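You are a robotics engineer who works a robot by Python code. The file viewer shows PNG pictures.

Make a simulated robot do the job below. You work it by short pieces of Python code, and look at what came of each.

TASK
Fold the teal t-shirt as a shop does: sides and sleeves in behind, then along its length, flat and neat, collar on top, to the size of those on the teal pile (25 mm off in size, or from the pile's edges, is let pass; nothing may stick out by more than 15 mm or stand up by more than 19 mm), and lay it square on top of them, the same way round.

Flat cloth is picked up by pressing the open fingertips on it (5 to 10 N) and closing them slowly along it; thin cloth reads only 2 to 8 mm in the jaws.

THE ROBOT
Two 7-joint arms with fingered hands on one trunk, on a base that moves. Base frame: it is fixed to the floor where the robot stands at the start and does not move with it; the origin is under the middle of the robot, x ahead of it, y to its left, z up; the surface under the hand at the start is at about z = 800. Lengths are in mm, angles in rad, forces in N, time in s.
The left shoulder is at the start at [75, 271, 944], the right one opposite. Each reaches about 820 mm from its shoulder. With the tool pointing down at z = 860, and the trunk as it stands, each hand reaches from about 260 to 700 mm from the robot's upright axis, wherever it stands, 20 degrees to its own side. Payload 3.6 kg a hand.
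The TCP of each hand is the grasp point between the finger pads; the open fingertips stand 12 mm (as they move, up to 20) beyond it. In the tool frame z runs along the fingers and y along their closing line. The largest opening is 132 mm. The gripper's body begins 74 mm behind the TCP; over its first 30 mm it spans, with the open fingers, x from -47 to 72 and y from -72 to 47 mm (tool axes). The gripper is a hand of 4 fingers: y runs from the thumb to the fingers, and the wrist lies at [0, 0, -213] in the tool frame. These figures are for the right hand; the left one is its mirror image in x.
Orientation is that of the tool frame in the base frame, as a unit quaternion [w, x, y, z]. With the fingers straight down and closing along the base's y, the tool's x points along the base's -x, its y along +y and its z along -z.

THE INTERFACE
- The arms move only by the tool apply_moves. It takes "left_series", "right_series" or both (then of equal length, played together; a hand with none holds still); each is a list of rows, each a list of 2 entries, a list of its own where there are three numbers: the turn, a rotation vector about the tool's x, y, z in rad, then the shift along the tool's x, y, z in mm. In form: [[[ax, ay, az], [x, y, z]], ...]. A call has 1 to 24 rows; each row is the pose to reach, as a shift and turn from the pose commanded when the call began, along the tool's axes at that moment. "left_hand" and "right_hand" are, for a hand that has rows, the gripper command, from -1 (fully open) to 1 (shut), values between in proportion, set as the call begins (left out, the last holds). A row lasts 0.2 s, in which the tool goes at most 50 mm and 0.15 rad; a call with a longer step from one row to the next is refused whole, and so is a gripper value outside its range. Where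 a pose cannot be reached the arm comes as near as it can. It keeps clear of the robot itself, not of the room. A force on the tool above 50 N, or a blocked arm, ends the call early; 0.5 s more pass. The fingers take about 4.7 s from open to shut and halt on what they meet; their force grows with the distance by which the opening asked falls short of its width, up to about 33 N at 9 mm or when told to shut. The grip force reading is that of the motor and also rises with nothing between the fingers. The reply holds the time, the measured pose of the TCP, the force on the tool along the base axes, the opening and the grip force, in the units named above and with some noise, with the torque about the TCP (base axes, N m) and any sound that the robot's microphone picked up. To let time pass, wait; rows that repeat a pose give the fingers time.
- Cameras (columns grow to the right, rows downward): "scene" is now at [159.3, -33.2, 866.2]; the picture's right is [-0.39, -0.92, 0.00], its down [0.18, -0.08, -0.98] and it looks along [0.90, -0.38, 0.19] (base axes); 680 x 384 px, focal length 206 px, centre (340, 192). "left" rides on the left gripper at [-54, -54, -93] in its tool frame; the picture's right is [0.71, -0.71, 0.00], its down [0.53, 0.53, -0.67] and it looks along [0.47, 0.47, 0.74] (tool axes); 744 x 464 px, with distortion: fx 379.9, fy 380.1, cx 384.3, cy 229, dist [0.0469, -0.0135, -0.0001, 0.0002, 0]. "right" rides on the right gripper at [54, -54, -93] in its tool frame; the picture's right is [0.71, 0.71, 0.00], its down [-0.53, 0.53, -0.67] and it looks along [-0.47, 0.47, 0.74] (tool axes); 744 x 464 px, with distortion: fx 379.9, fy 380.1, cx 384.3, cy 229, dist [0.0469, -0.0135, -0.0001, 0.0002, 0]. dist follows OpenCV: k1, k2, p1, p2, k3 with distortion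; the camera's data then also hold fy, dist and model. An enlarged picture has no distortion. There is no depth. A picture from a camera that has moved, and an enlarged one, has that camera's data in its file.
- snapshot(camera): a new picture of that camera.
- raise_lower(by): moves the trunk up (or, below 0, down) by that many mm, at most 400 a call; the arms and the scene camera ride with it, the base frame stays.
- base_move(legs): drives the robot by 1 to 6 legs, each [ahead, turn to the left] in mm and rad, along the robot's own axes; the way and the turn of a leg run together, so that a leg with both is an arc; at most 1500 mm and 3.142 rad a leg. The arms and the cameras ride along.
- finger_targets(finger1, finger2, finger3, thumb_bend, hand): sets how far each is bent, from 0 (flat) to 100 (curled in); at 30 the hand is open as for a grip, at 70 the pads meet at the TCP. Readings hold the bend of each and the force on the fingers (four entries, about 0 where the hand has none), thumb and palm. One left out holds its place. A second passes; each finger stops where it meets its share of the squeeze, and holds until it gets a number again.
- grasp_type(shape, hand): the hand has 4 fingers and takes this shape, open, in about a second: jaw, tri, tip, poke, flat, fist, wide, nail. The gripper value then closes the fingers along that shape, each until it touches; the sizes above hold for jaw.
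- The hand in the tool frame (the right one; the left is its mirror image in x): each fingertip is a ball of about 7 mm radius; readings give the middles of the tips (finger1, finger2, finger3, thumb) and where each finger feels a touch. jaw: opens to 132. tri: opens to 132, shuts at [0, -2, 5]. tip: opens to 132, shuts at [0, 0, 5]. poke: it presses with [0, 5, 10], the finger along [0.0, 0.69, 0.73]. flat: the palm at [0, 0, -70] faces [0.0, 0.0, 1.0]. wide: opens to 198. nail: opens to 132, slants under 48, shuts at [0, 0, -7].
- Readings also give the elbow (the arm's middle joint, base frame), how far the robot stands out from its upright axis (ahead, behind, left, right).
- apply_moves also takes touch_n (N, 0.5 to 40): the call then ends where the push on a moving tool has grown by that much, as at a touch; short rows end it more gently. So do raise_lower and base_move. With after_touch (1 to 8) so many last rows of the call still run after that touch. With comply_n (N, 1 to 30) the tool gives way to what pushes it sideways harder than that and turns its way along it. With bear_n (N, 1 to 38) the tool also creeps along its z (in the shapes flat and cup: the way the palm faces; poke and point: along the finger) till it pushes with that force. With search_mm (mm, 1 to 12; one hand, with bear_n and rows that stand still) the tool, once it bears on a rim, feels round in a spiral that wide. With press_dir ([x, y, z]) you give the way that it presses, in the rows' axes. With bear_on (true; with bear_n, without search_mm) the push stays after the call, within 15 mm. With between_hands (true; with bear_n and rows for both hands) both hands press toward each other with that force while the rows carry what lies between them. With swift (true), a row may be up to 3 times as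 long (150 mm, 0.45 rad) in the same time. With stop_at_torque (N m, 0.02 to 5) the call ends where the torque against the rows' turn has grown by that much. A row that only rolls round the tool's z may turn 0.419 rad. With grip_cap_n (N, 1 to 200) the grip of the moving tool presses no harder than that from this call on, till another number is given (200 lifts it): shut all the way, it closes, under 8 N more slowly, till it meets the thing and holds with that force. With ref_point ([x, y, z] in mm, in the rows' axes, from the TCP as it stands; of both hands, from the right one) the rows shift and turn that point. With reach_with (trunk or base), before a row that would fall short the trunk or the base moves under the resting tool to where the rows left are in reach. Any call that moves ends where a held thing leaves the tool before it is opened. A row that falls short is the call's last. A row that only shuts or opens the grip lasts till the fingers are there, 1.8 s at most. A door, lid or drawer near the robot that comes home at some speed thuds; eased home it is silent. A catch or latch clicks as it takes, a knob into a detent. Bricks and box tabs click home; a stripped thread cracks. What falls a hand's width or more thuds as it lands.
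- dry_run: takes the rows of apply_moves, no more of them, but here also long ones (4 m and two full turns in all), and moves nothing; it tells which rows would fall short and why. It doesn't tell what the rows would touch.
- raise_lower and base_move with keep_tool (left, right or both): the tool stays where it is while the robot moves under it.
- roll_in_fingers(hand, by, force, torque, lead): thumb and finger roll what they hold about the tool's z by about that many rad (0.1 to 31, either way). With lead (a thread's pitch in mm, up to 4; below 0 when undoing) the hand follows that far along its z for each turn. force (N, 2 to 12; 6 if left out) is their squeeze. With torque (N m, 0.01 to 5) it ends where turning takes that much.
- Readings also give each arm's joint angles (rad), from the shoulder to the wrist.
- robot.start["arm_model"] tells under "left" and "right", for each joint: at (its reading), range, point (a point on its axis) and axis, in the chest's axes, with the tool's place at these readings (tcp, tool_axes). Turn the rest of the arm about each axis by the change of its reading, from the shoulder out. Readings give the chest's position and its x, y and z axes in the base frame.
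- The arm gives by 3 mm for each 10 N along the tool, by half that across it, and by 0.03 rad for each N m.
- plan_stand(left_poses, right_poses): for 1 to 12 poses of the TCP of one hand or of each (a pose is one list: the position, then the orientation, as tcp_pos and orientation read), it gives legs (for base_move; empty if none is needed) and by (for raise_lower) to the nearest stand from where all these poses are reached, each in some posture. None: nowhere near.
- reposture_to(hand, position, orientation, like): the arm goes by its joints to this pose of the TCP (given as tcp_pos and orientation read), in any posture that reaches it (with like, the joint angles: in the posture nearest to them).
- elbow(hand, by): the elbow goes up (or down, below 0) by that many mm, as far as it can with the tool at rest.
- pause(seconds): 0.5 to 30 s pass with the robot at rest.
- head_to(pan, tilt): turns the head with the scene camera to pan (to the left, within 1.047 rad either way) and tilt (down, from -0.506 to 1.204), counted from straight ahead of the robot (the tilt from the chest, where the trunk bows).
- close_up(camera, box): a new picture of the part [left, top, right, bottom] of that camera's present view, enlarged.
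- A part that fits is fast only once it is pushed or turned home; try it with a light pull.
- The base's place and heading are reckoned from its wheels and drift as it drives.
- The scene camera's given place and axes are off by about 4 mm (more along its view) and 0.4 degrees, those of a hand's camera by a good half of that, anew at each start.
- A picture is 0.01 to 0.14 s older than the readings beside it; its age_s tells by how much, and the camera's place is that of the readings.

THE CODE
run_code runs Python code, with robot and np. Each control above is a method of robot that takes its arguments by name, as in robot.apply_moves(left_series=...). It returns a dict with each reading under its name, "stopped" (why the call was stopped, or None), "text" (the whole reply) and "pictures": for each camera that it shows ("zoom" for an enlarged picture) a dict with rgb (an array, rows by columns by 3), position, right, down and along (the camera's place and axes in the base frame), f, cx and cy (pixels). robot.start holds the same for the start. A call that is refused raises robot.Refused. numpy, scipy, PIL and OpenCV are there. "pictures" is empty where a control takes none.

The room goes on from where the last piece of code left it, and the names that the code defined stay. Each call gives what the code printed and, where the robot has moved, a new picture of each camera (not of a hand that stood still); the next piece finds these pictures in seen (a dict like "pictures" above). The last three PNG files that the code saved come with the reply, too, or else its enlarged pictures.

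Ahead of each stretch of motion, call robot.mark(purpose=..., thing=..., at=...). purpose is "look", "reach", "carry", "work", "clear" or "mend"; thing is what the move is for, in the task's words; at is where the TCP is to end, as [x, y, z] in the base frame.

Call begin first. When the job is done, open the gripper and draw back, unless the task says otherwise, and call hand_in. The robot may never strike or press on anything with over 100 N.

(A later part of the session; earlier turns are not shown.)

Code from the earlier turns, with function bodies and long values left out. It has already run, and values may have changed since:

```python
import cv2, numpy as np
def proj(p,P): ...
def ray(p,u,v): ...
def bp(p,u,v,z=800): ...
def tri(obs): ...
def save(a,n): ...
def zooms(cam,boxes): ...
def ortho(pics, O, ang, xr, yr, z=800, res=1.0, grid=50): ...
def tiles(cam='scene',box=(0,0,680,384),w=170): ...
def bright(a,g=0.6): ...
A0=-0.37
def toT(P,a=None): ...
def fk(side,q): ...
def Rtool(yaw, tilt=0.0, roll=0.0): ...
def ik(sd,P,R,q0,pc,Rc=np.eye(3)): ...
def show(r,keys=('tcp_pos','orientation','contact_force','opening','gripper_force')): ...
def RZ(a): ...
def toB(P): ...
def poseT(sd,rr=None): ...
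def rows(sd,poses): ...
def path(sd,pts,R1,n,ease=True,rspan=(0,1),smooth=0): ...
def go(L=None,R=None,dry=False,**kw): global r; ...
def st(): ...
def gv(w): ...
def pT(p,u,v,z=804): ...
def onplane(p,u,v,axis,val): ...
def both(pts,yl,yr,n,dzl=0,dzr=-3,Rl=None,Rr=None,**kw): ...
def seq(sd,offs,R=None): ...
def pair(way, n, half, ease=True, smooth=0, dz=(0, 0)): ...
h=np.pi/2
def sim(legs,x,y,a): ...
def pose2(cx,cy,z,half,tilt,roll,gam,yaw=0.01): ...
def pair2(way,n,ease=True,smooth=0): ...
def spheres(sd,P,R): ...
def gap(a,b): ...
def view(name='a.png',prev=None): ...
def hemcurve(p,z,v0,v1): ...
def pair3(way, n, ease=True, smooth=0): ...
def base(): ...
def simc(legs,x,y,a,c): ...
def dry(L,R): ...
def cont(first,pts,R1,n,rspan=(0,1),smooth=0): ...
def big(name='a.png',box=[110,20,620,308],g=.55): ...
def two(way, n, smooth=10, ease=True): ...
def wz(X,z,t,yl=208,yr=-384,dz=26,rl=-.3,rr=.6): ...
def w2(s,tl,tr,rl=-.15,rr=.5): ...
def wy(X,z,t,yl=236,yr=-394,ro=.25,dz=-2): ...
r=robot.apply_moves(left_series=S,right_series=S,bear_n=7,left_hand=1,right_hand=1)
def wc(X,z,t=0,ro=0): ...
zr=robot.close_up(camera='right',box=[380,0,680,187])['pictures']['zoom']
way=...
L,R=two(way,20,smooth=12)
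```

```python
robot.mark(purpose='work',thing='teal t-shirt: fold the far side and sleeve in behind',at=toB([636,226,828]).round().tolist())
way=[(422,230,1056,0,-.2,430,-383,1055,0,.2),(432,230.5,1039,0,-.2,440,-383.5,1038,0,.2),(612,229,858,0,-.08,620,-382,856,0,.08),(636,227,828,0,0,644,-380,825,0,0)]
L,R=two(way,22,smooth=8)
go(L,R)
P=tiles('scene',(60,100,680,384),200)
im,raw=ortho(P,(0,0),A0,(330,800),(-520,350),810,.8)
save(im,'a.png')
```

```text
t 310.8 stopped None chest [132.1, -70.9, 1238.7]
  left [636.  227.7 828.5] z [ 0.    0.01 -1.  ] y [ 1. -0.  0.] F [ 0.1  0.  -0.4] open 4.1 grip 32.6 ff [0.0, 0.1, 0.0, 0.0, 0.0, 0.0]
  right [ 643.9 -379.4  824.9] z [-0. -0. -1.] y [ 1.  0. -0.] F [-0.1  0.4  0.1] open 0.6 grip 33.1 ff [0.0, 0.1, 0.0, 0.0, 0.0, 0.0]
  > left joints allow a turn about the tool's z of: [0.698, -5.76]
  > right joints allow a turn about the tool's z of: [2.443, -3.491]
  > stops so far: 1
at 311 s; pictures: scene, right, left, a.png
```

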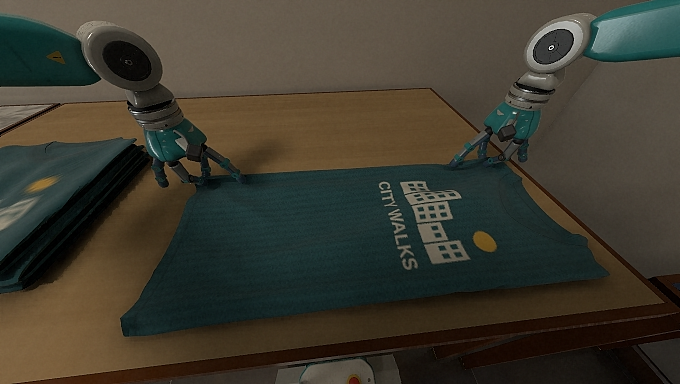

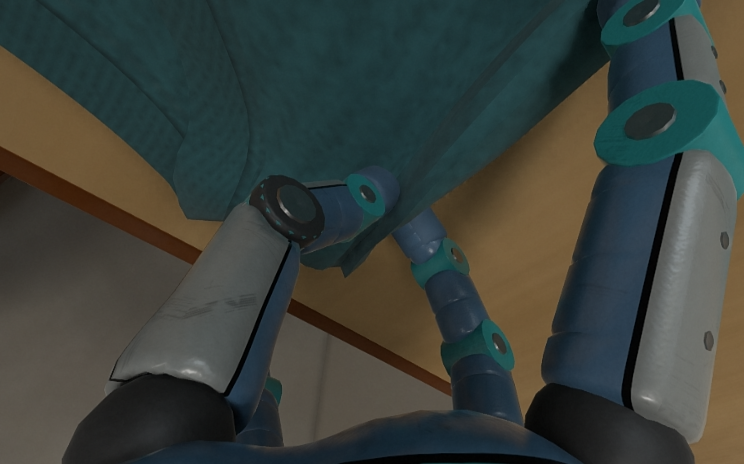

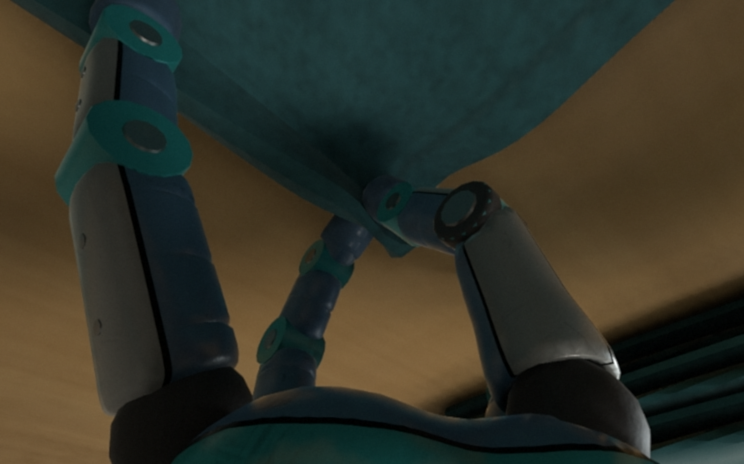

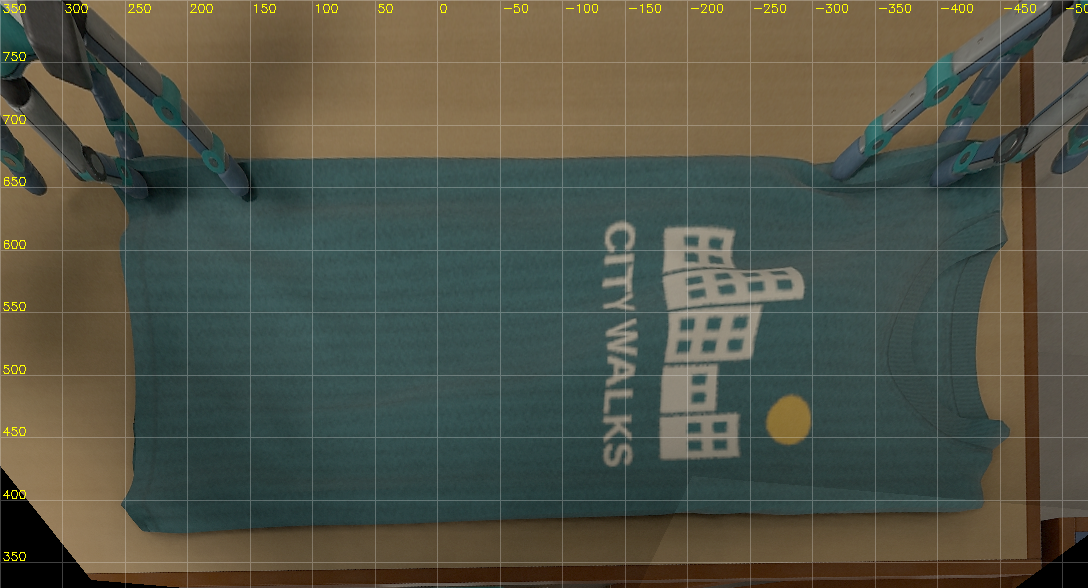

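```python
z1=robot.close_up(camera='scene',box=[370,140,540,236])['pictures']['zoom']
z2=robot.close_up(camera='right',box=[250,0,650,250])['pictures']['zoom']
save(cv2.resize(bright(z1['rgb'],.5),None,fx=2,fy=2,interpolation=cv2.INTER_CUBIC),'a.png')
a=z2['rgb'].astype(float);save(np.clip((a-a.min())*2.5,0,255),'b.png')
```

```text
at 311 s; pictures: a.png, b.png
```

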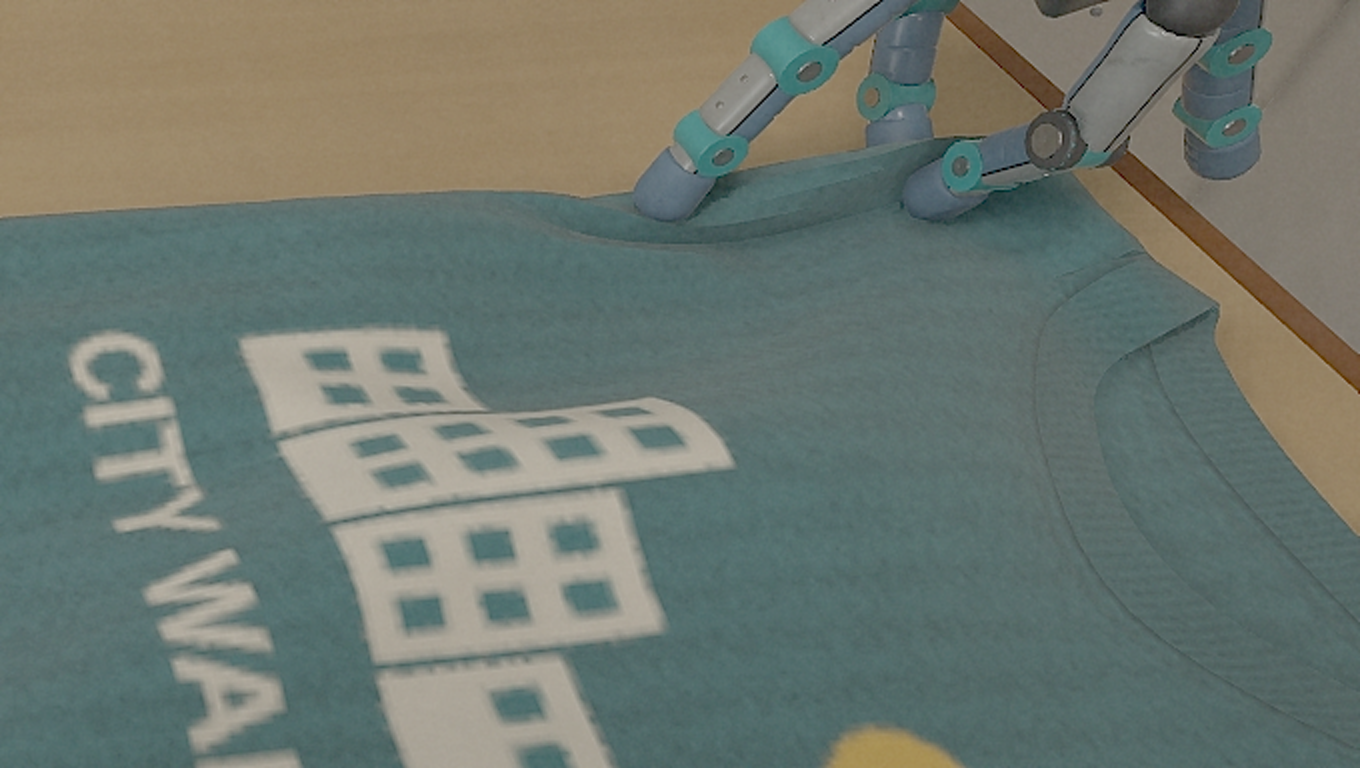

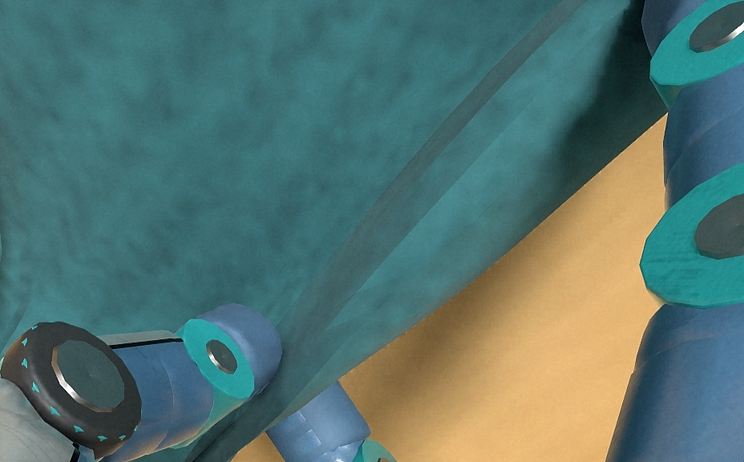

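```python
def wd(X,z,t,ro,dx=8,dz=-2,yl=230.5,yr=-383.5): return (X,yl,z,t,-ro,X+dx,yr,z+dz,t,ro)
up=[wd(636,828,0,0,yl=227.7,yr=-379.4),wd(625,875,0,.08),wd(590,945,-.05,.15),wd(530,1010,-.15,.2),wd(460,1058,-.25,.2,dx=0,dz=4),wd(405,1076,-.3,.2,dx=-8,dz=10)]
L,R=two(up,20,smooth=12);print(dry(L,R))
```

```text
every row is in reach
at 311 s; pictures: scene
```

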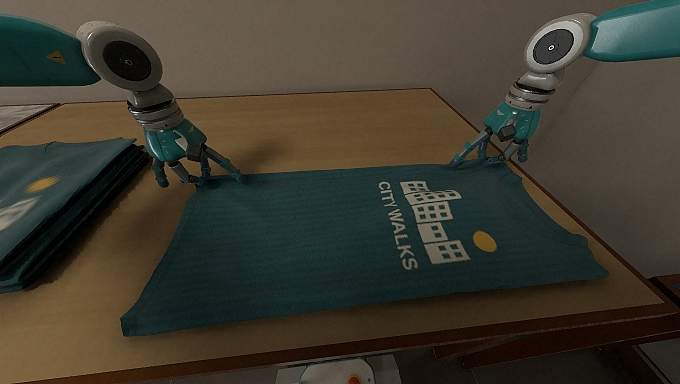

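```python
robot.mark(purpose='mend',thing='teal t-shirt: far sleeve rolled up under the panel, hang it free',at=toB([405,230,1076]).round().tolist())
up=[wd(636,828,0,0,yl=227.7,yr=-379.4),wd(622,873,0,.08),wd(585,942,-.05,.15),wd(525,1005,-.15,.2),wd(455,1053,-.25,.2,dx=0,dz=4),wd(405,1076,-.3,.2,dx=-8,dz=10)]
L,R=two(up,20,smooth=12)
go(L,R)
z=big('a.png',box=[0,0,680,384])
```

```text
t 315.7 stopped None chest [131.7, -70.7, 1238.2]
  left [ 404.8  230.6 1076.3] z [-0.29 -0.2  -0.94] y [ 0.96  0.   -0.29] F [-0.  -0.8 -0.8] open 4.1 grip 32.9 ff [0.0, 0.0, 0.0, 0.0, 0.1, 0.0]
  right [ 396.1 -384.4 1085.3] z [-0.28  0.2  -0.94] y [ 0.96  0.   -0.29] F [ 0.3  0.  -1.4] open 0.6 grip 32.8 ff [0.0, 0.0, 0.1, 0.0, 0.1, 0.0]
  > left joints allow a turn about the tool's z of: [1.222, -5.061]
  > right joints allow a turn about the tool's z of: [2.269, -3.665]
  > stops so far: 1
at 316 s; pictures: scene, right, left, a.png
```

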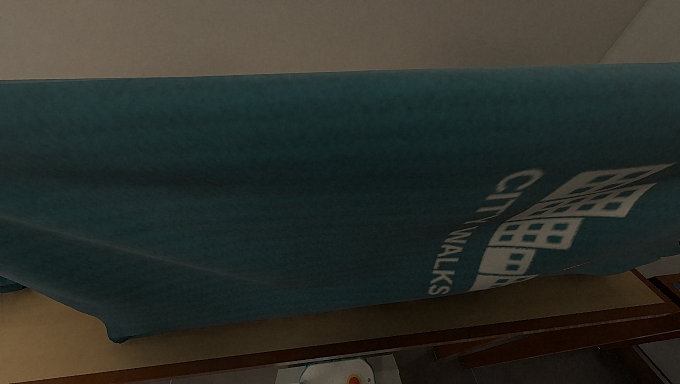

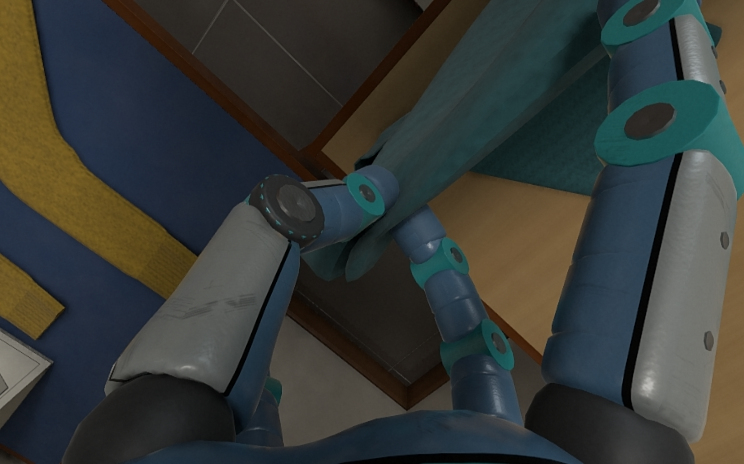

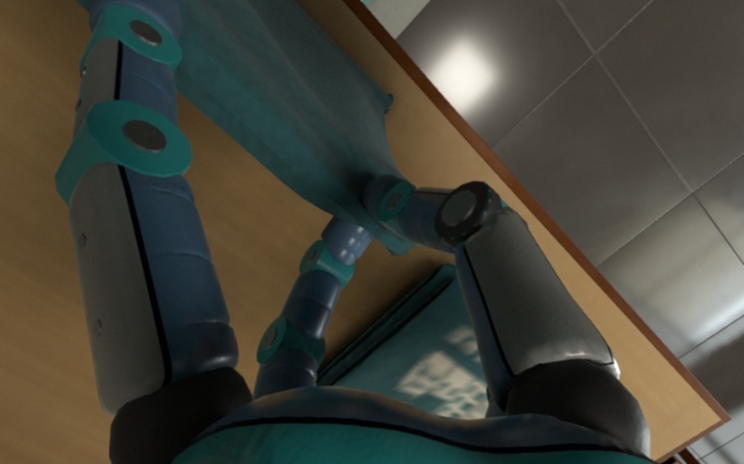

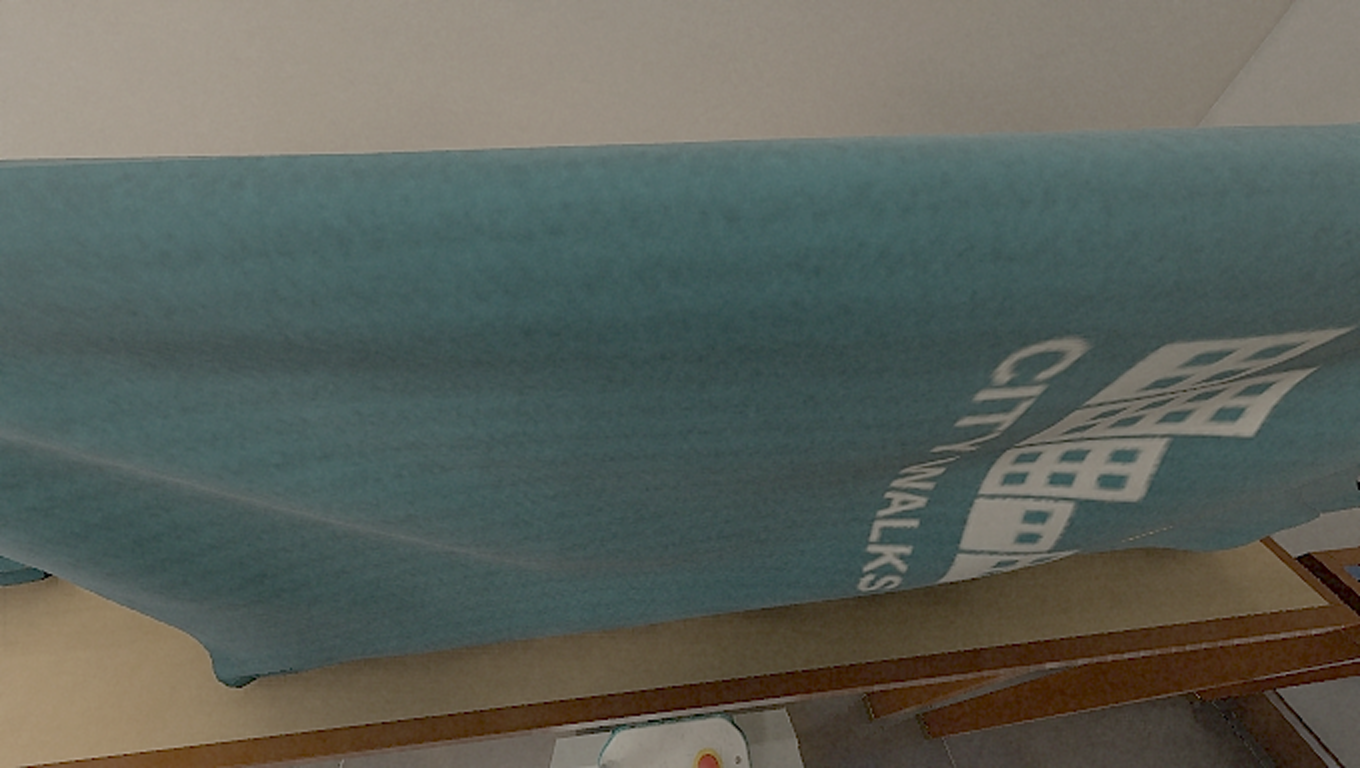

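```python
zr=robot.close_up(camera='right',box=[340,0,740,250])['pictures']['zoom']
save(cv2.resize(bright(zr['rgb'],.45),None,fx=1.6,fy=1.6),'a.png')
im,raw=ortho([seen['right']],(0,0),A0,(330,700),(-500,0),805,.5)
save(im,'b.png')
```

```text
at 317 s; pictures: a.png, b.png
```

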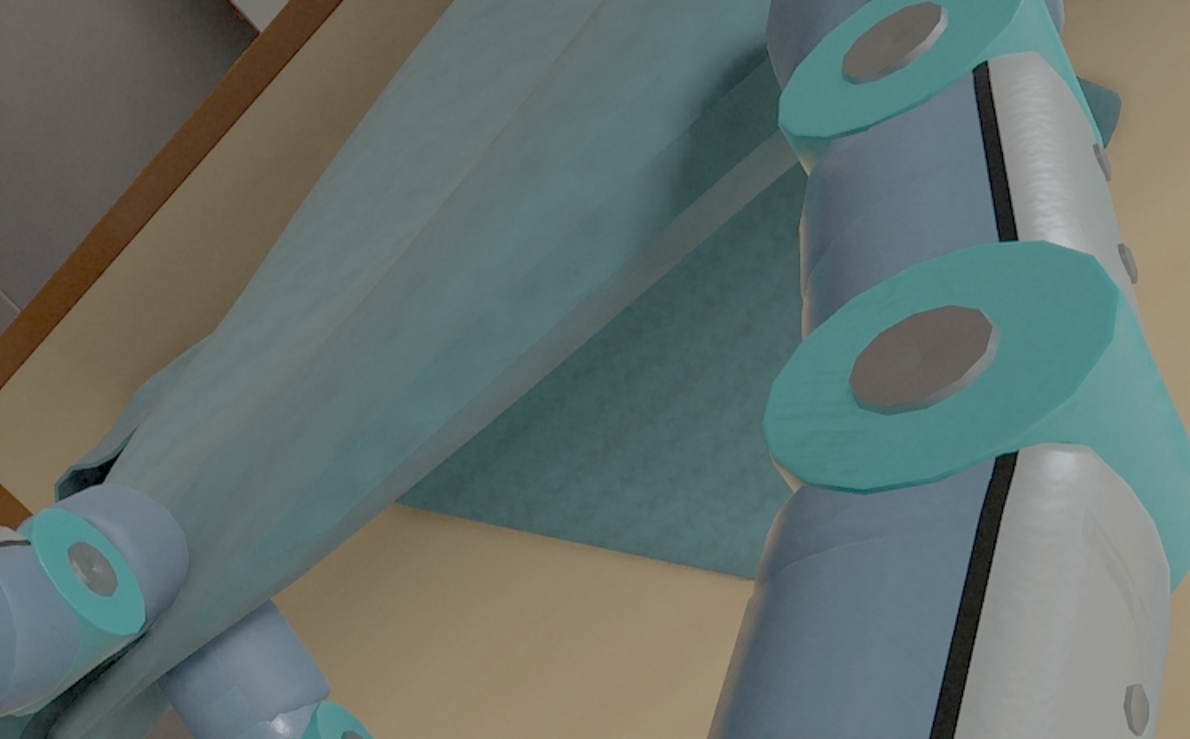

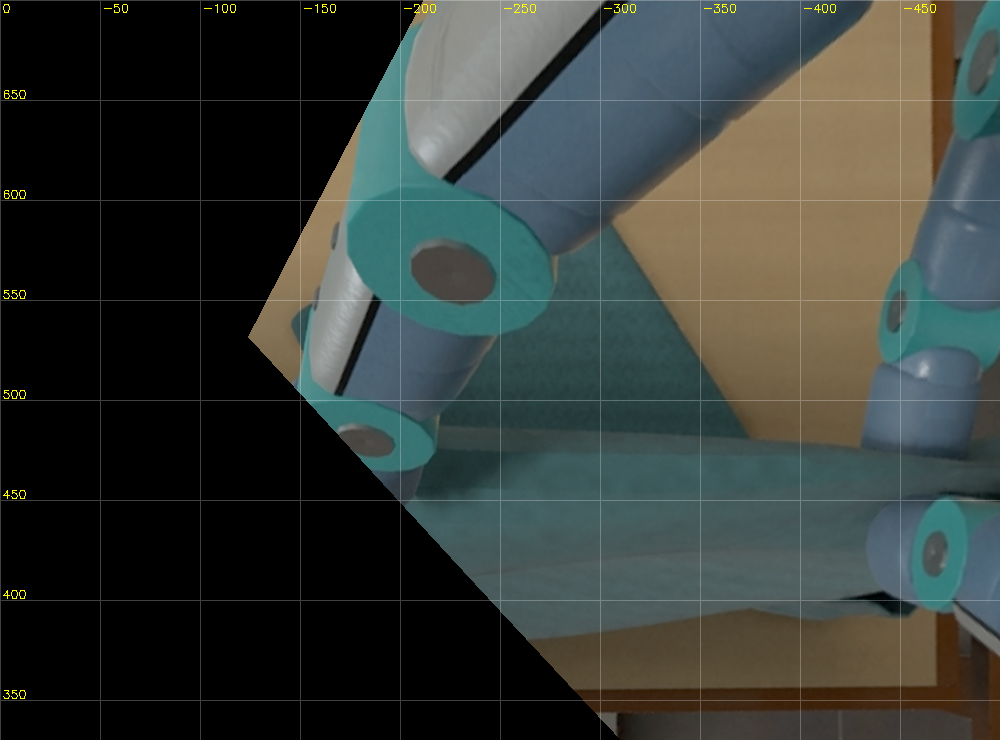

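```python
robot.mark(purpose='work',thing='teal t-shirt: fold the far side and sleeve in behind',at=toB([638,227,828]).round().tolist())
dn=[wd(405,1076,-.3,.2,dx=-8,dz=10),wd(408,1058,-.3,.2,dx=-4,dz=2),wd(455,1020,-.3,.2,dx=-2,dz=0),wd(618,854,-.05,.08,dx=7,yl=229,yr=-382),wd(638,828,0,0,dz=-3,yl=227,yr=-380)]
L,R=two(dn,20,smooth=6)
go(L,R)
P=tiles('scene',(60,100,680,384),200)
im,raw=ortho(P,(0,0),A0,(330,800),(-520,350),810,.8)
save(im,'a.png')
z1=robot.close_up(camera='scene',box=[350,140,620,292])['pictures']['zoom']
save(cv2.resize(bright(z1['rgb'],.5),None,fx=2,fy=2,interpolation=cv2.INTER_CUBIC),'b.png')
```

```text
t 321.5 stopped None chest [132.0, -71.0, 1238.7]
  left [638.1 226.7 826.5] z [ 0.  0. -1.] y [1. 0. 0.] F [ 0.  -0.3  0. ] open 4.1 grip 32.9 ff [0.1, 0.0, 0.1, 0.1, 0.0, 0.0]
  right [ 645.3 -381.6  824.3] z [-0.  0. -1.] y [ 1. -0. -0.] F [-0.2  0.6  0.3] open 0.6 grip 32.9 ff [0.1, 0.0, 0.0, 0.0, 0.0, 0.0]
  > left joints allow a turn about the tool's z of: [0.698, -5.76]
  > right joints allow a turn about the tool's z of: [2.443, -3.491]
  > stops so far: 1
at 322 s; pictures: scene, right, left, a.png, b.png
```

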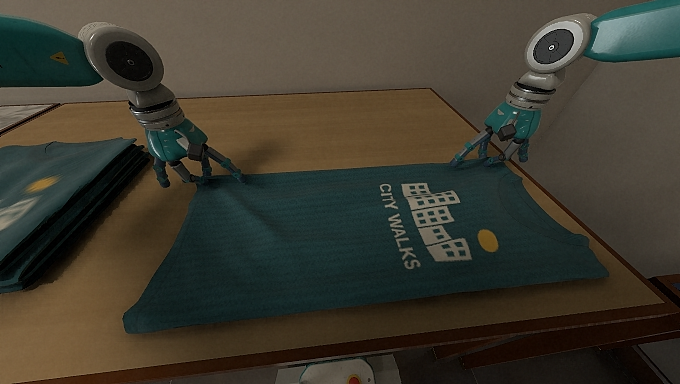

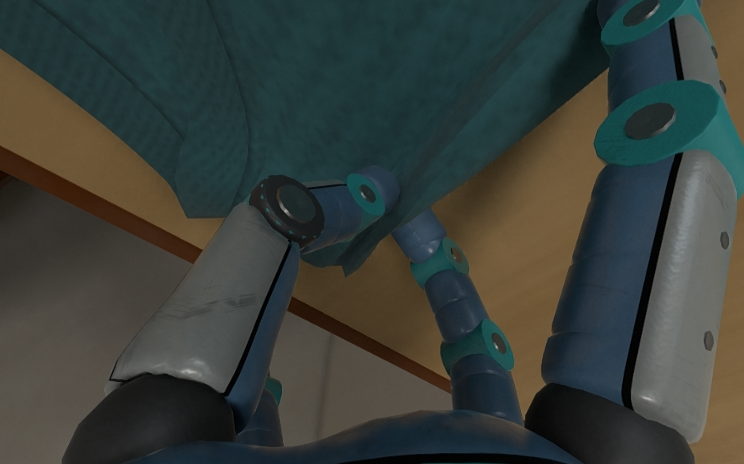

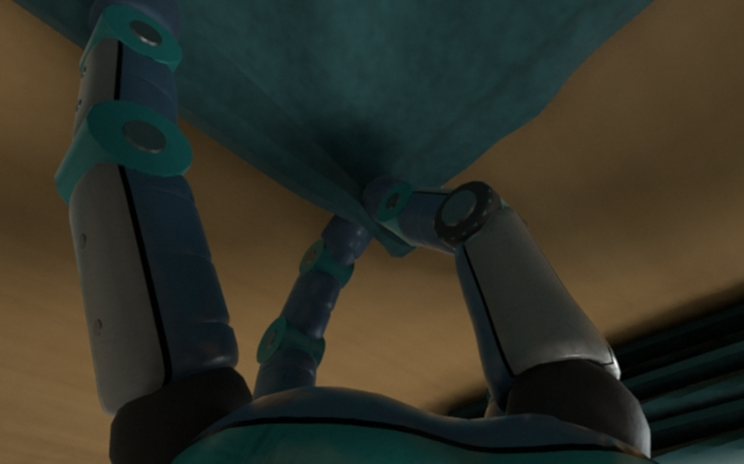

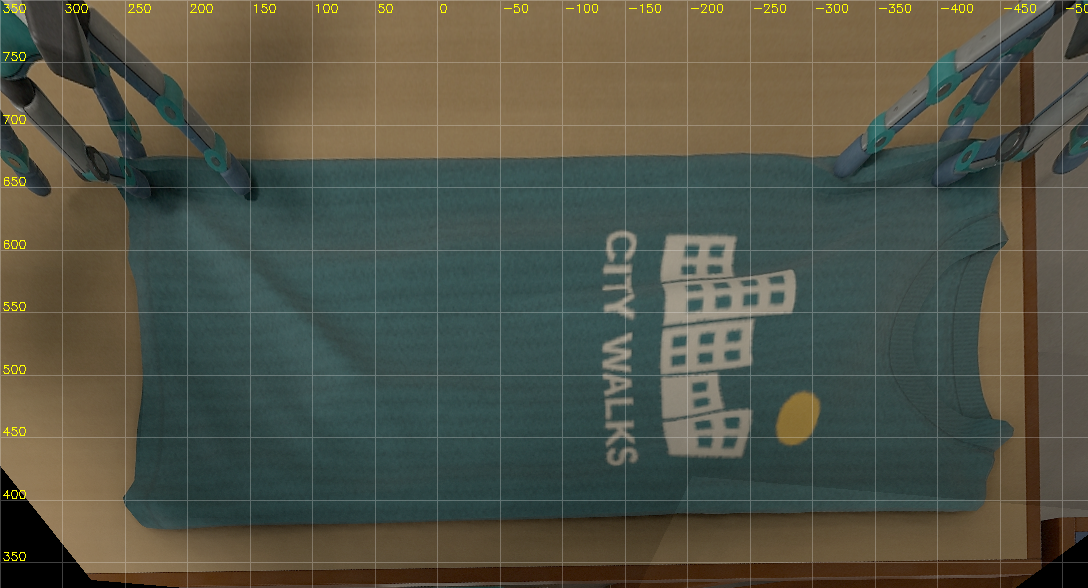

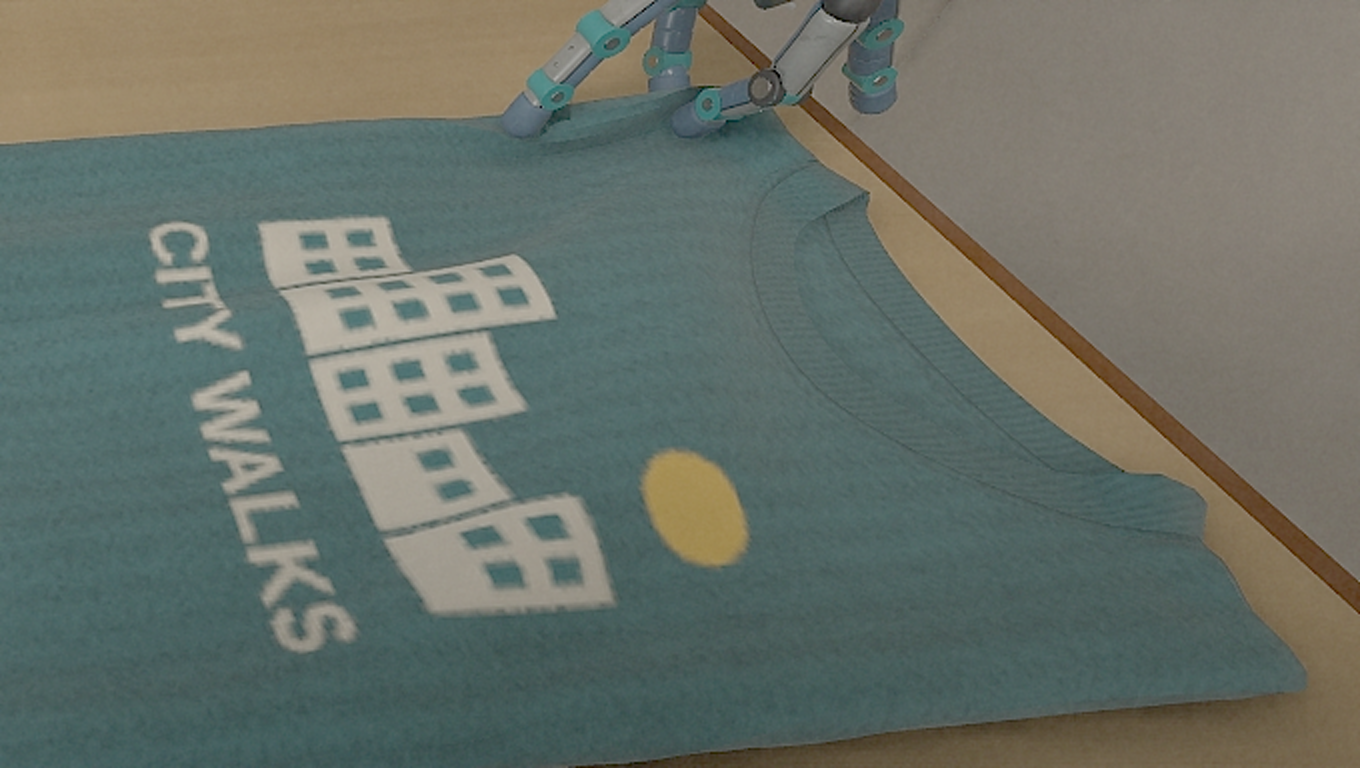

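```python
robot.mark(purpose='clear',thing='teal t-shirt: let go of the far fold',at=toB([668,227,826]).round().tolist())
offs=[[x,0,0] for x in (2,5,9,13,17,21,24,27,30)]
go(seq('left',offs),seq('right',offs),left_hand=gv(46),right_hand=gv(46))
Rh=Rtool(h,0,0)
L=path('left',[[672,227,880],[640,205,935]],Rtool(0.3),6,smooth=15)
R=path('right',[[679,-381,877],[680,-350,932]],Rtool(0.3),6,smooth=15)
go(L,R)
P=tiles('scene',(60,100,680,384),200)
im,raw=ortho(P,(0,0),A0,(330,800),(-520,350),810,.8)
save(im,'a.png');raw_strip=raw.copy()
```

```text
t 324.7 stopped None chest [132.2, -70.9, 1238.7]
  left [668.  227.3 827.3] z [-0. -0. -1.] y [ 1.  0. -0.] F [ 0.1 -0.2 -0.1] open 46.3 grip 0.0 ff [0.0, 0.0, 0.0, 0.0, 0.1, 0.0]
  right [ 675.5 -381.   823.9] z [-0. -0. -1.] y [ 1. -0. -0.] F [-0.1 -0.4  0.1] open 46.2 grip 0.0 ff [0.1, 0.1, 0.0, 0.0, 0.0, 0.0]
  > left joints allow a turn about the tool's z of: [0.524, -5.76]
  > right joints allow a turn about the tool's z of: [2.618, -3.491]
  > stops so far: 1
t 326.3 stopped None chest [132.0, -71.1, 1239.2]
  left [639.3 204.5 935.2] z [-0. -0. -1.] y [ 0.95  0.3  -0.  ] F [ 0.6  0.2 -0.3] open 46.3 grip 0.1 ff [0.0, 0.0, 0.0, 0.1, 0.1, 0.1]
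  right [ 680.6 -350.5  932.6] z [-0.    0.01 -1.  ] y [ 0.96  0.3  -0.  ] F [ 0.1 -0.2 -0.1] open 46.2 grip 0.1 ff [0.1, 0.0, 0.1, 0.0, 0.1, 0.0]
  > left joints allow a turn about the tool's z of: [1.047, -5.236]
  > right joints allow a turn about the tool's z of: [2.967, -3.316]
  > stops so far: 1
at 326 s; pictures: scene, right, left, a.png
```

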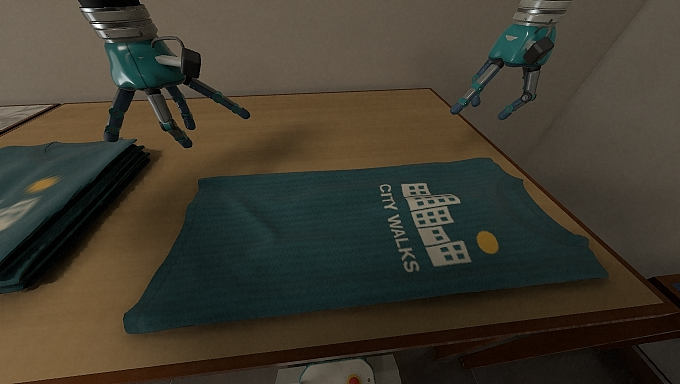

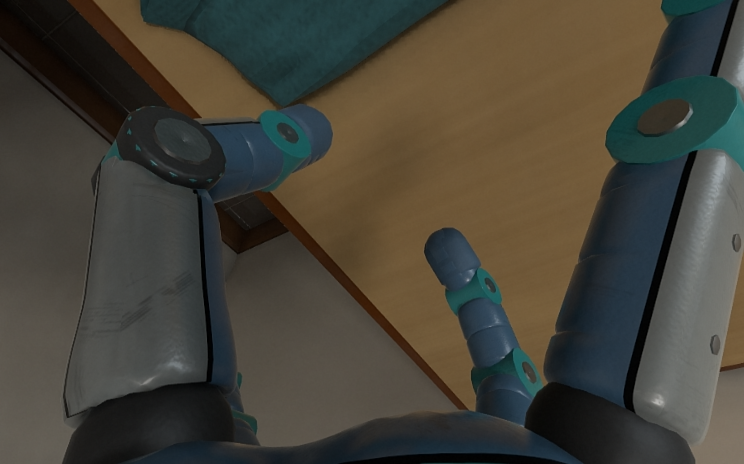

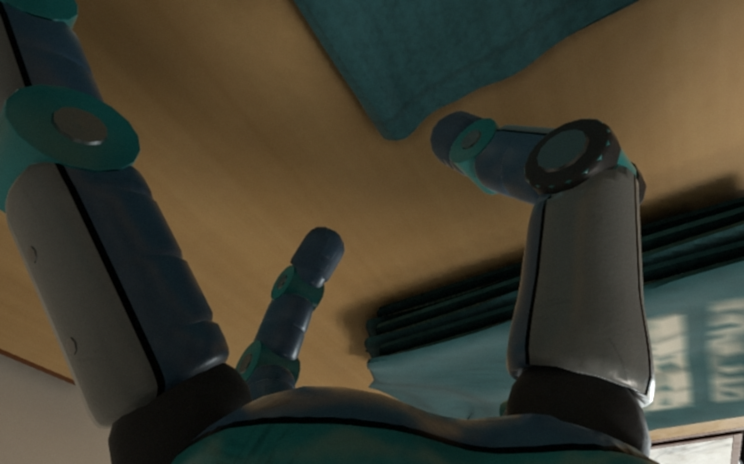

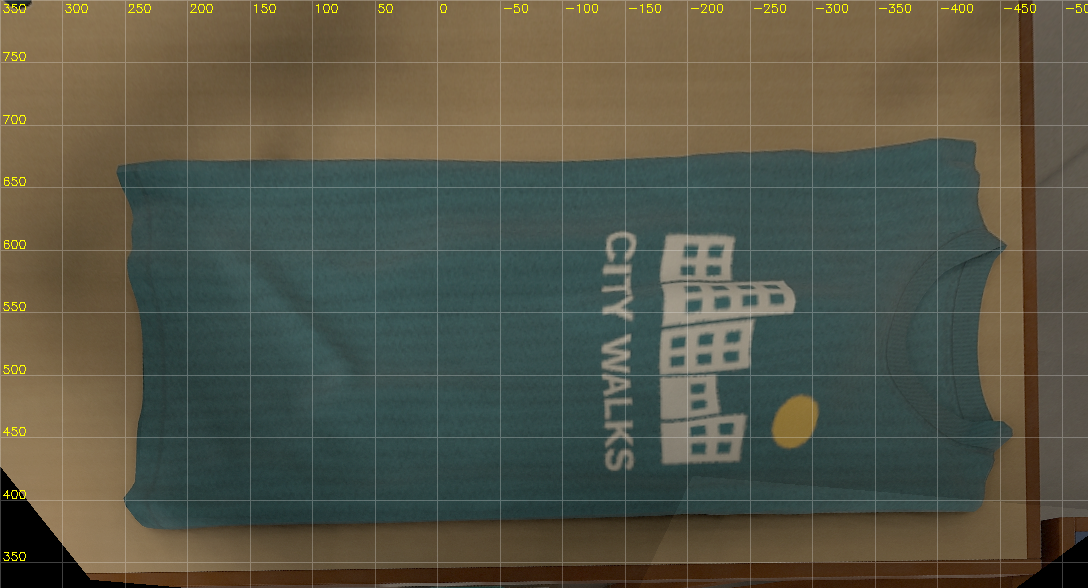

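```python
print(toT(seen['scene']['position']),toT(seen['left']['position']),toT(seen['right']['position']))
outs=[]
for z in (812,):
    a,_=ortho([seen['left']],(0,0),A0,(540,720),(100,300),z,0.4,grid=25)
    b,_=ortho(P,(0,0),A0,(540,720),(100,300),z,0.4,grid=25)
    c,_=ortho([seen['right']],(0,0),A0,(540,720),(-480,-280),z,0.4,grid=25)
    d,_=ortho(P,(0,0),A0,(540,720),(-480,-280),z,0.4,grid=25)
save(np.vstack([np.hstack([a,c]),np.hstack([b,d])]),'a.png')
```

```text
[ 303.74466837  -24.30609876 1115.6       ] [ 606.8991317   137.35957899 1029.        ] [ 613.53675824 -316.12892353 1026.7       ]
at 326 s; pictures: a.png
```

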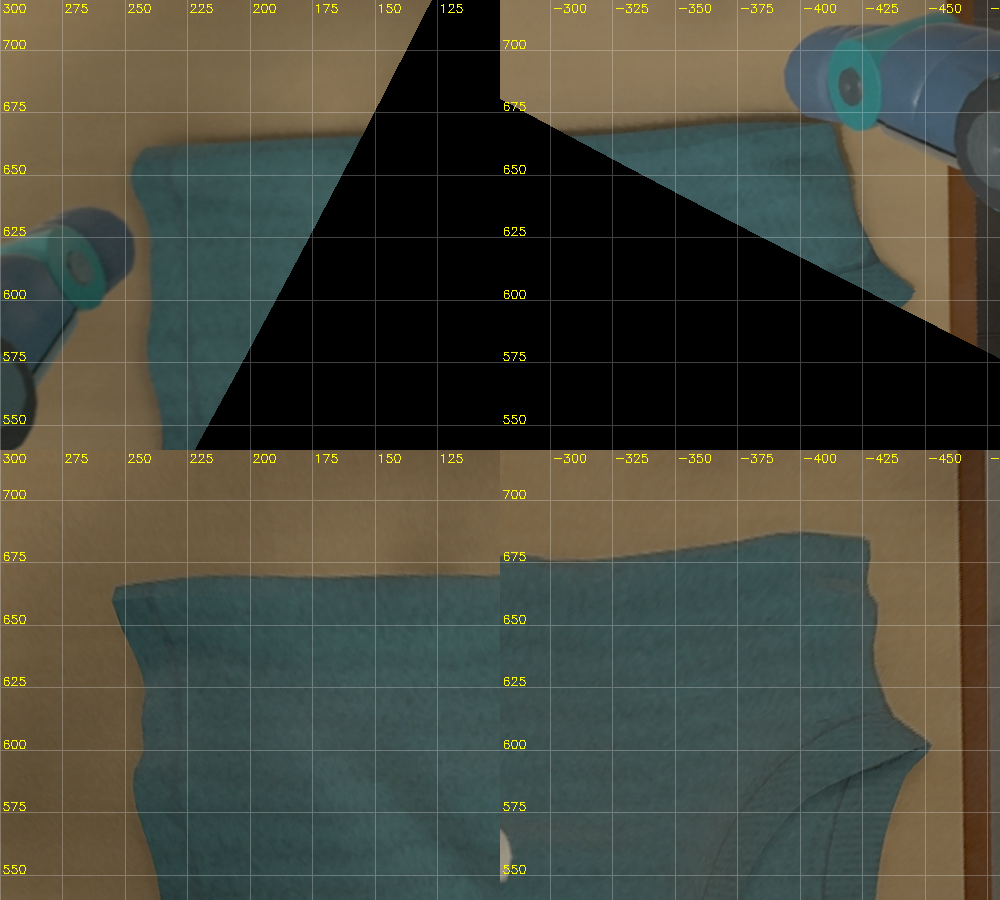

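```python
stg=0.12
Ry=Rtool(h+stg)
def fa(Y,z,t=0,ro=0,xl=423,xr=622,dz=-2,s=None):
    s=stg if s is None else s
    # left near, right far; ro>0: wrists outward
    return (np.array([xl,Y,z]),Rtool(h+s,t,-ro)),(np.array([xr,Y,z+dz]),Rtool(h+s,t,ro))
L=path('left',[[500,160,925],[423,125,880],[423,125,832]],Ry,18,rspan=(0,.8),smooth=25)
R=path('right',[[650,0,925],[622,125,880],[622,125,829]],Ry,18,rspan=(0,.8),smooth=25)
print([gap(a,b) for a,b in zip(L,R)])
print(dry(L,R))
for Y,z,t,ro in [(95,818,0,0),(10,925,-.3,.15),(-84,818,0,0),(-114,818,0,0),(-40,960,-.2,.15),(110,1015,0,.15)]:
    a,b=fa(Y,z,t,ro)
    print(Y,z,gap(a,b),dry([L[8],L[-1],a],[R[8],R[-1],b]))
print(fa(0,0,0,.2)[0][1][:,2],fa(0,0,0,.2)[1][1][:,2])
print([l for l in r['text'].split('\n') if 'bend' in l or 'tips' in l][:4])
```

```text
[np.float64(377.0), np.float64(355.1), np.float64(319.3), np.float64(284.9), np.float64(251.9), np.float64(220.2), np.float64(190.2), np.float64(162.3), np.float64(135.7), np.float64(110.6), np.float64(87.7), np.float64(70.9), np.float64(61.3), np.float64(55.8), np.float64(43.1), np.float64(32.2), np.float64(30.2), np.float64(30.3)]
right hand would fall short: row 14, 15, 16, 17, 18 (row 14: the arm would meet the robot's body; short by 17.0 mm and 0.035 rad; no clear posture reaches the last pose f
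95 818 30.2 right hand would fall short: row 2, 3 (row 2: the arm would meet the robot's body; short by 81.0 mm and 0.175 rad; the last pose is in reach with the trunk moved by -250.
10 925 31.0 right hand would fall short: row 2, 3 (row 2: the arm would meet the robot's body; short by 81.0 mm and 0.175 rad; the last pose is in reach with the trunk moved by -100.
-84 818 30.2 right hand would fall short: row 2, 3 (row 2: the arm would meet the robot's body; short by 81.0 mm and 0.175 rad; another posture of the arm reaches the last pose; with 
-114 818 30.2 right hand would fall short: row 2, 3 (row 2: the arm would meet the robot's body; short by 81.0 mm and 0.175 rad; another posture of the arm reaches the last pose; with 
-40 960 31.0 right hand would fall short: row 2, 3 (row 2: the arm would meet the robot's body; short by 81.0 mm and 0.175 rad; another posture of the arm reaches the last pose; with 
110 1015 31.0 right hand would fall short: row 2, 3 (row 2: the arm would meet the robot's body; short by 81.0 mm and 0.175 rad; no clear posture reaches the last pose from here; it do
[ 0.19724063  0.02378314 -0.98006658] [-0.19724063 -0.02378314 -0.98006658]
['left_bend: [6.0, 56.0, 6.0, 56.0]', 'left_fingertips: [[-96.3, -0.9, -8.8], [-0.5, 29.7, 5.3], [96.4, 0.2, -9.5], [-0.5, -29.8, 4.8]]', 'right_bend: [9.0, 56.0, 6.0, 57.0]', 'right_fingertips: [[91.4, 0.5, -6.4], [0.0, 30.1, 3.9], [-96.4, -0.2, -9.9], [0.0, -30.3, 6.7]]']
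at 326 s; pictures: scene
```

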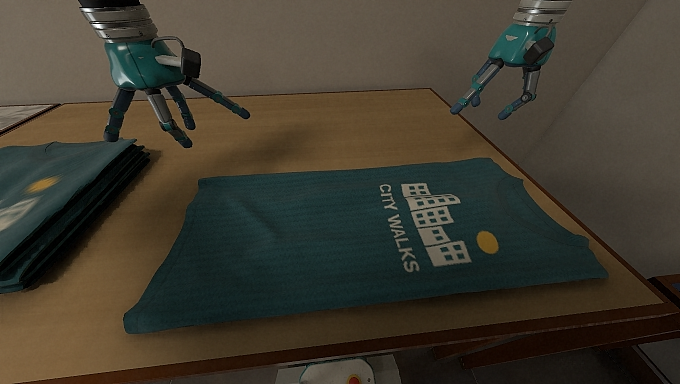

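```python
def emu(Ps,psi,dx=0,dy=0):
    bx,by,_=base();b=np.array([bx,by,0]);M=RZ(-psi)
    return [(b+M@(P-b-np.array([dx,dy,0])),M@Rm) for P,Rm in Ps]
def dfull(L,R):
    t=robot.dry_run(left_series=rows('left',L),right_series=rows('right',R))['text']
    return ' | '.join(l[:330] for l in t.split('\n') if 'fingertips' not in l)
keys=[(125,885,0,0),(125,818,0,0),(10,925,-.3,.15),(100,828,0,0),(130,828,0,0),(0,890,0,0),(-84,870,0,0),(-84,818,0,0),(-114,818,0,0),(-60,940,0,.15),(20,1000,0,.15),(110,1015,0,.15)]
for psi in (0.1,0.15,0.2,0.27):
    A=[fa(*k) for k in keys]
    Lx=emu([a for a,b in A],psi);Rx=emu([b for a,b in A],psi)
    print(psi,dfull([L[6]]+Lx,[R[6]]+Rx))
```

```text
0.1 left hand would fall short: row 10 (row 10: the arm would meet the robot's body; short by 10.0 mm and 0.0 rad; another posture of the arm reaches the last pose; with reach_with the robot looks for a place from which the rows are in reach) | right hand would fall short: row 2, 3, 4, 5, 6 (row 2: the arm would meet the robot's body; short by 19.0 mm and 0.052 rad; no clear posture reaches the last pose from here; it does with the base 100.0 mm ahead and 0.0 to the left; it does with the tool turned by [0.105, -0.244, -0.035] rad about the base axes; with reach_with t
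0.15 left hand would fall short: row 10 (row 10: the arm would meet the robot's body; short by 24.0 mm and 0.0 rad; another posture of the arm reaches the last pose; with reach_with the robot looks for a place from which the rows are in reach) | right hand would fall short: row 3, 4, 6 (row 3: the arm would meet the robot's body; short by 56.0 mm and 0.0 rad; another posture of the arm reaches the last pose; with reach_with the robot looks for a place from which the rows are in reach)
0.2 left hand would fall short: row 9, 10, 11 (row 9: the arm would meet the robot's body; short by 16.0 mm and 0.0 rad; another posture of the arm reaches the last pose; with reach_with the robot looks for a place from which the rows are in reach) | right hand would fall short: row 3, 6 (row 3: the arm would meet the robot's body; short by 6.0 mm and 0.0 rad; another posture of the arm reaches the last pose; with reach_with the robot looks for a place from which the rows are in reach)
0.27 left hand would fall short: row 8, 9, 10, 11 (row 8: the arm would meet the robot's body; short by 22.0 mm and 0.0 rad; another posture of the arm reaches the last pose; with reach_with the robot looks for a place from which the rows are in reach)
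at 326 s; pictures: scene
```

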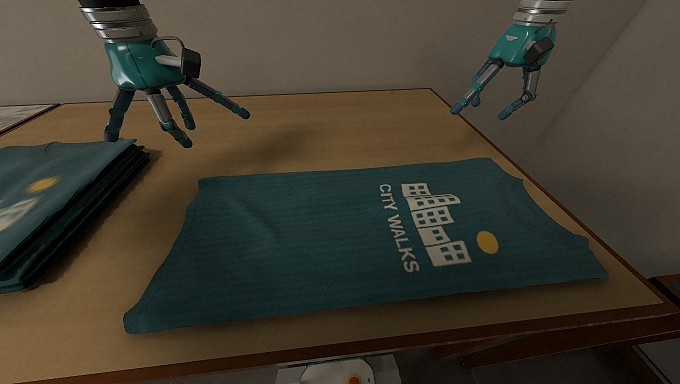

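```python
import re
def emu(Ps,psi,dx=0,dy=0,dz=0):
    bx,by,_=base();b=np.array([bx,by,0]);M=RZ(-psi)
    return [(b+M@(P-b-np.array([dx,dy,dz])),M@Rm) for P,Rm in Ps]
def dshort(L,R):
    t=robot.dry_run(left_series=rows('left',L),right_series=rows('right',R))['text']
    o=[]
    for l in t.split('\n'):
        m=re.match(r'(\w+) hand would fall short: (row [\d, ]+)\((.*?); (short by .*? rad)',l)
        if m:o.append(' '.join([m[1],m[2],m[3][-28:],m[4]]))
        elif 'fingertips' not in l:o.append(l[:100])
    return ' | '.join(o)
for dz in (-80,-150):
  for psi in (0,0.1,0.2):
    A=[fa(*k) for k in keys]
    Lx=emu([a for a,b in A],psi,dz=dz);Rx=emu([b for a,b in A],psi,dz=dz)
    print(dz,psi,dshort(emu([L[6]],0,dz=dz)+Lx,emu([R[6]],0,dz=dz)+Rx))
print(r['text'][:2500])
```

```text
-80 0 right row 2, 3, 4, 5, 6, 7, 13   would meet the robot's body short by 44.0 mm and 0.122 rad
-80 0.1 right row 3, 6, 13   would meet the robot's body short by 59.0 mm and 0.0 rad
-80 0.2 left row 10, 11   would meet the robot's body short by 21.0 mm and 0.0 rad
-150 0 right row 2, 3, 4, 5, 6, 13   would meet the robot's body short by 38.0 mm and 0.105 rad
-150 0.1 right row 13   would meet the robot's body short by 16.0 mm and 0.0 rad
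-150 0.2 left row 10   would meet the robot's body short by 16.0 mm and 0.0 rad
time: 326.3
left_tcp_pos: [670.0, -40.5, 935.2]
left_orientation: [-0.002, 0.731, 0.683, -0.001]
left_contact_force: [0.6, 0.0, -0.3]
left_torque: [0.0, 0.09, 0.0]
left_opening: 46.3
left_gripper_force: 0.1
left_shape: tip
left_bend: [6.0, 56.0, 6.0, 56.0]
left_finger forces: [0.0, 0.0, 0.0, 0.1, 0.1, 0.1]
left_fingertips: [[-96.3, -0.9, -8.8], [-0.5, 29.7, 5.3], [96.4, 0.2, -9.5], [-0.5, -29.8, 4.8]]
left_joint angles: [1.073, 0.764, -1.063, 1.536, -1.854, 1.559, -1.932]
left_elbow: [560.1, 227.0, 1162.0]
right_tcp_pos: [507.8, -572.9, 932.6]
right_orientation: [-0.002, 0.731, 0.682, 0.002]
right_contact_force: [0.0, -0.2, -0.1]
right_torque: [0.03, -0.01, 0.01]
right_opening: 46.2
right_gripper_force: 0.1
right_shape: tip
right_bend: [9.0, 56.0, 6.0, 57.0]
right_finger forces: [0.1, 0.0, 0.1, 0.0, 0.1, 0.0]
right_fingertips: [[91.4, 0.5, -6.4], [0.0, 30.1, 3.9], [-96.4, -0.2, -9.9], [0.0, -30.3, 6.7]]
right_joint angles: [1.07, 0.956, -1.107, 1.356, 1.408, -1.442, 0.304]
right_elbow: [223.0, -612.1, 1188.8]
left joints allow a turn about the tool's z of: [1.047, -5.236]
right joints allow a turn about the tool's z of: [2.967, -3.316]
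trunk travel left (down, up): [-516.0, 160.0]
robot x, y, heading: [132.6, -69.5, -0.357]
stands out: [590.0, 250.0, 500.0, 540.0]
chest position: [132.0, -71.1, 1239.2]
chest axes: [[0.9376, -0.3477, -0.0087], [0.3477, 0.9376, 0.0001], [0.0081, -0.0031, 1.0]]
head pan, tilt: [-0.099, 0.798]
stops so far: 1
at 326 s; pictures: scene
```

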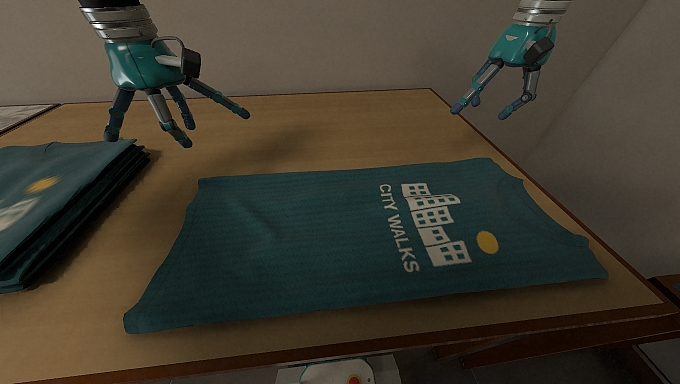

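```python
keys=[(125,885,0,0),(125,818,0,0),(10,925,-.3,.15),(100,828,0,0),(130,828,0,0),(0,890,0,0),(-84,870,0,0),(-84,818,0,0),(-55,930,-.1,.15),(20,1000,-.1,.15),(95,1018,-.1,.15)]
for dz in (-130,):
  for psi in (0.12,0.16,0.2,0.24):
    A=[fa(*k) for k in keys]
    Lx=emu([a for a,b in A],psi,dz=dz);Rx=emu([b for a,b in A],psi,dz=dz)
    print(dz,psi,dshort(emu([L[6]],0,dz=dz)+Lx,emu([R[6]],0,dz=dz)+Rx))
  for psi in (0.45,0.55,0.65):
    A=[fa(*k) for k in [(95,1018,-.1,.15),(150,1000,-.3,.15),(220,935,-.3,.15),(305,850,-.1,.05),(325,832,0,0),(360,832,0,0)]]
    pre=fa(95,1018,-.1,.15)
    Lx=emu([pre[0]],.2,dz=dz)+emu([a for a,b in A],psi,dz=dz);Rx=emu([pre[1]],.2,dz=dz)+emu([b for a,b in A],psi,dz=dz)
    print('2nd',dz,psi,dshort(emu([L[6]],0,dz=dz)+Lx,emu([R[6]],0,dz=dz)+Rx))
```

```text
-130 0.12 right row 12   would meet the robot's body short by 8.0 mm and 0.0 rad
-130 0.16 every row is in reach
-130 0.2 every row is in reach
-130 0.24 every row is in reach
2nd -130 0.45 right row 5, 6, 7, 8   would meet the robot's body short by 52.0 mm and 0.0 rad
2nd -130 0.55 right row 5, 6, 7, 8   would meet the robot's body short by 5.0 mm and 0.0 rad
2nd -130 0.65 right row 6, 7, 8  row 6: the arm is stretched short by 21.0 mm and 0.035 rad
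at 326 s; pictures: scene
```

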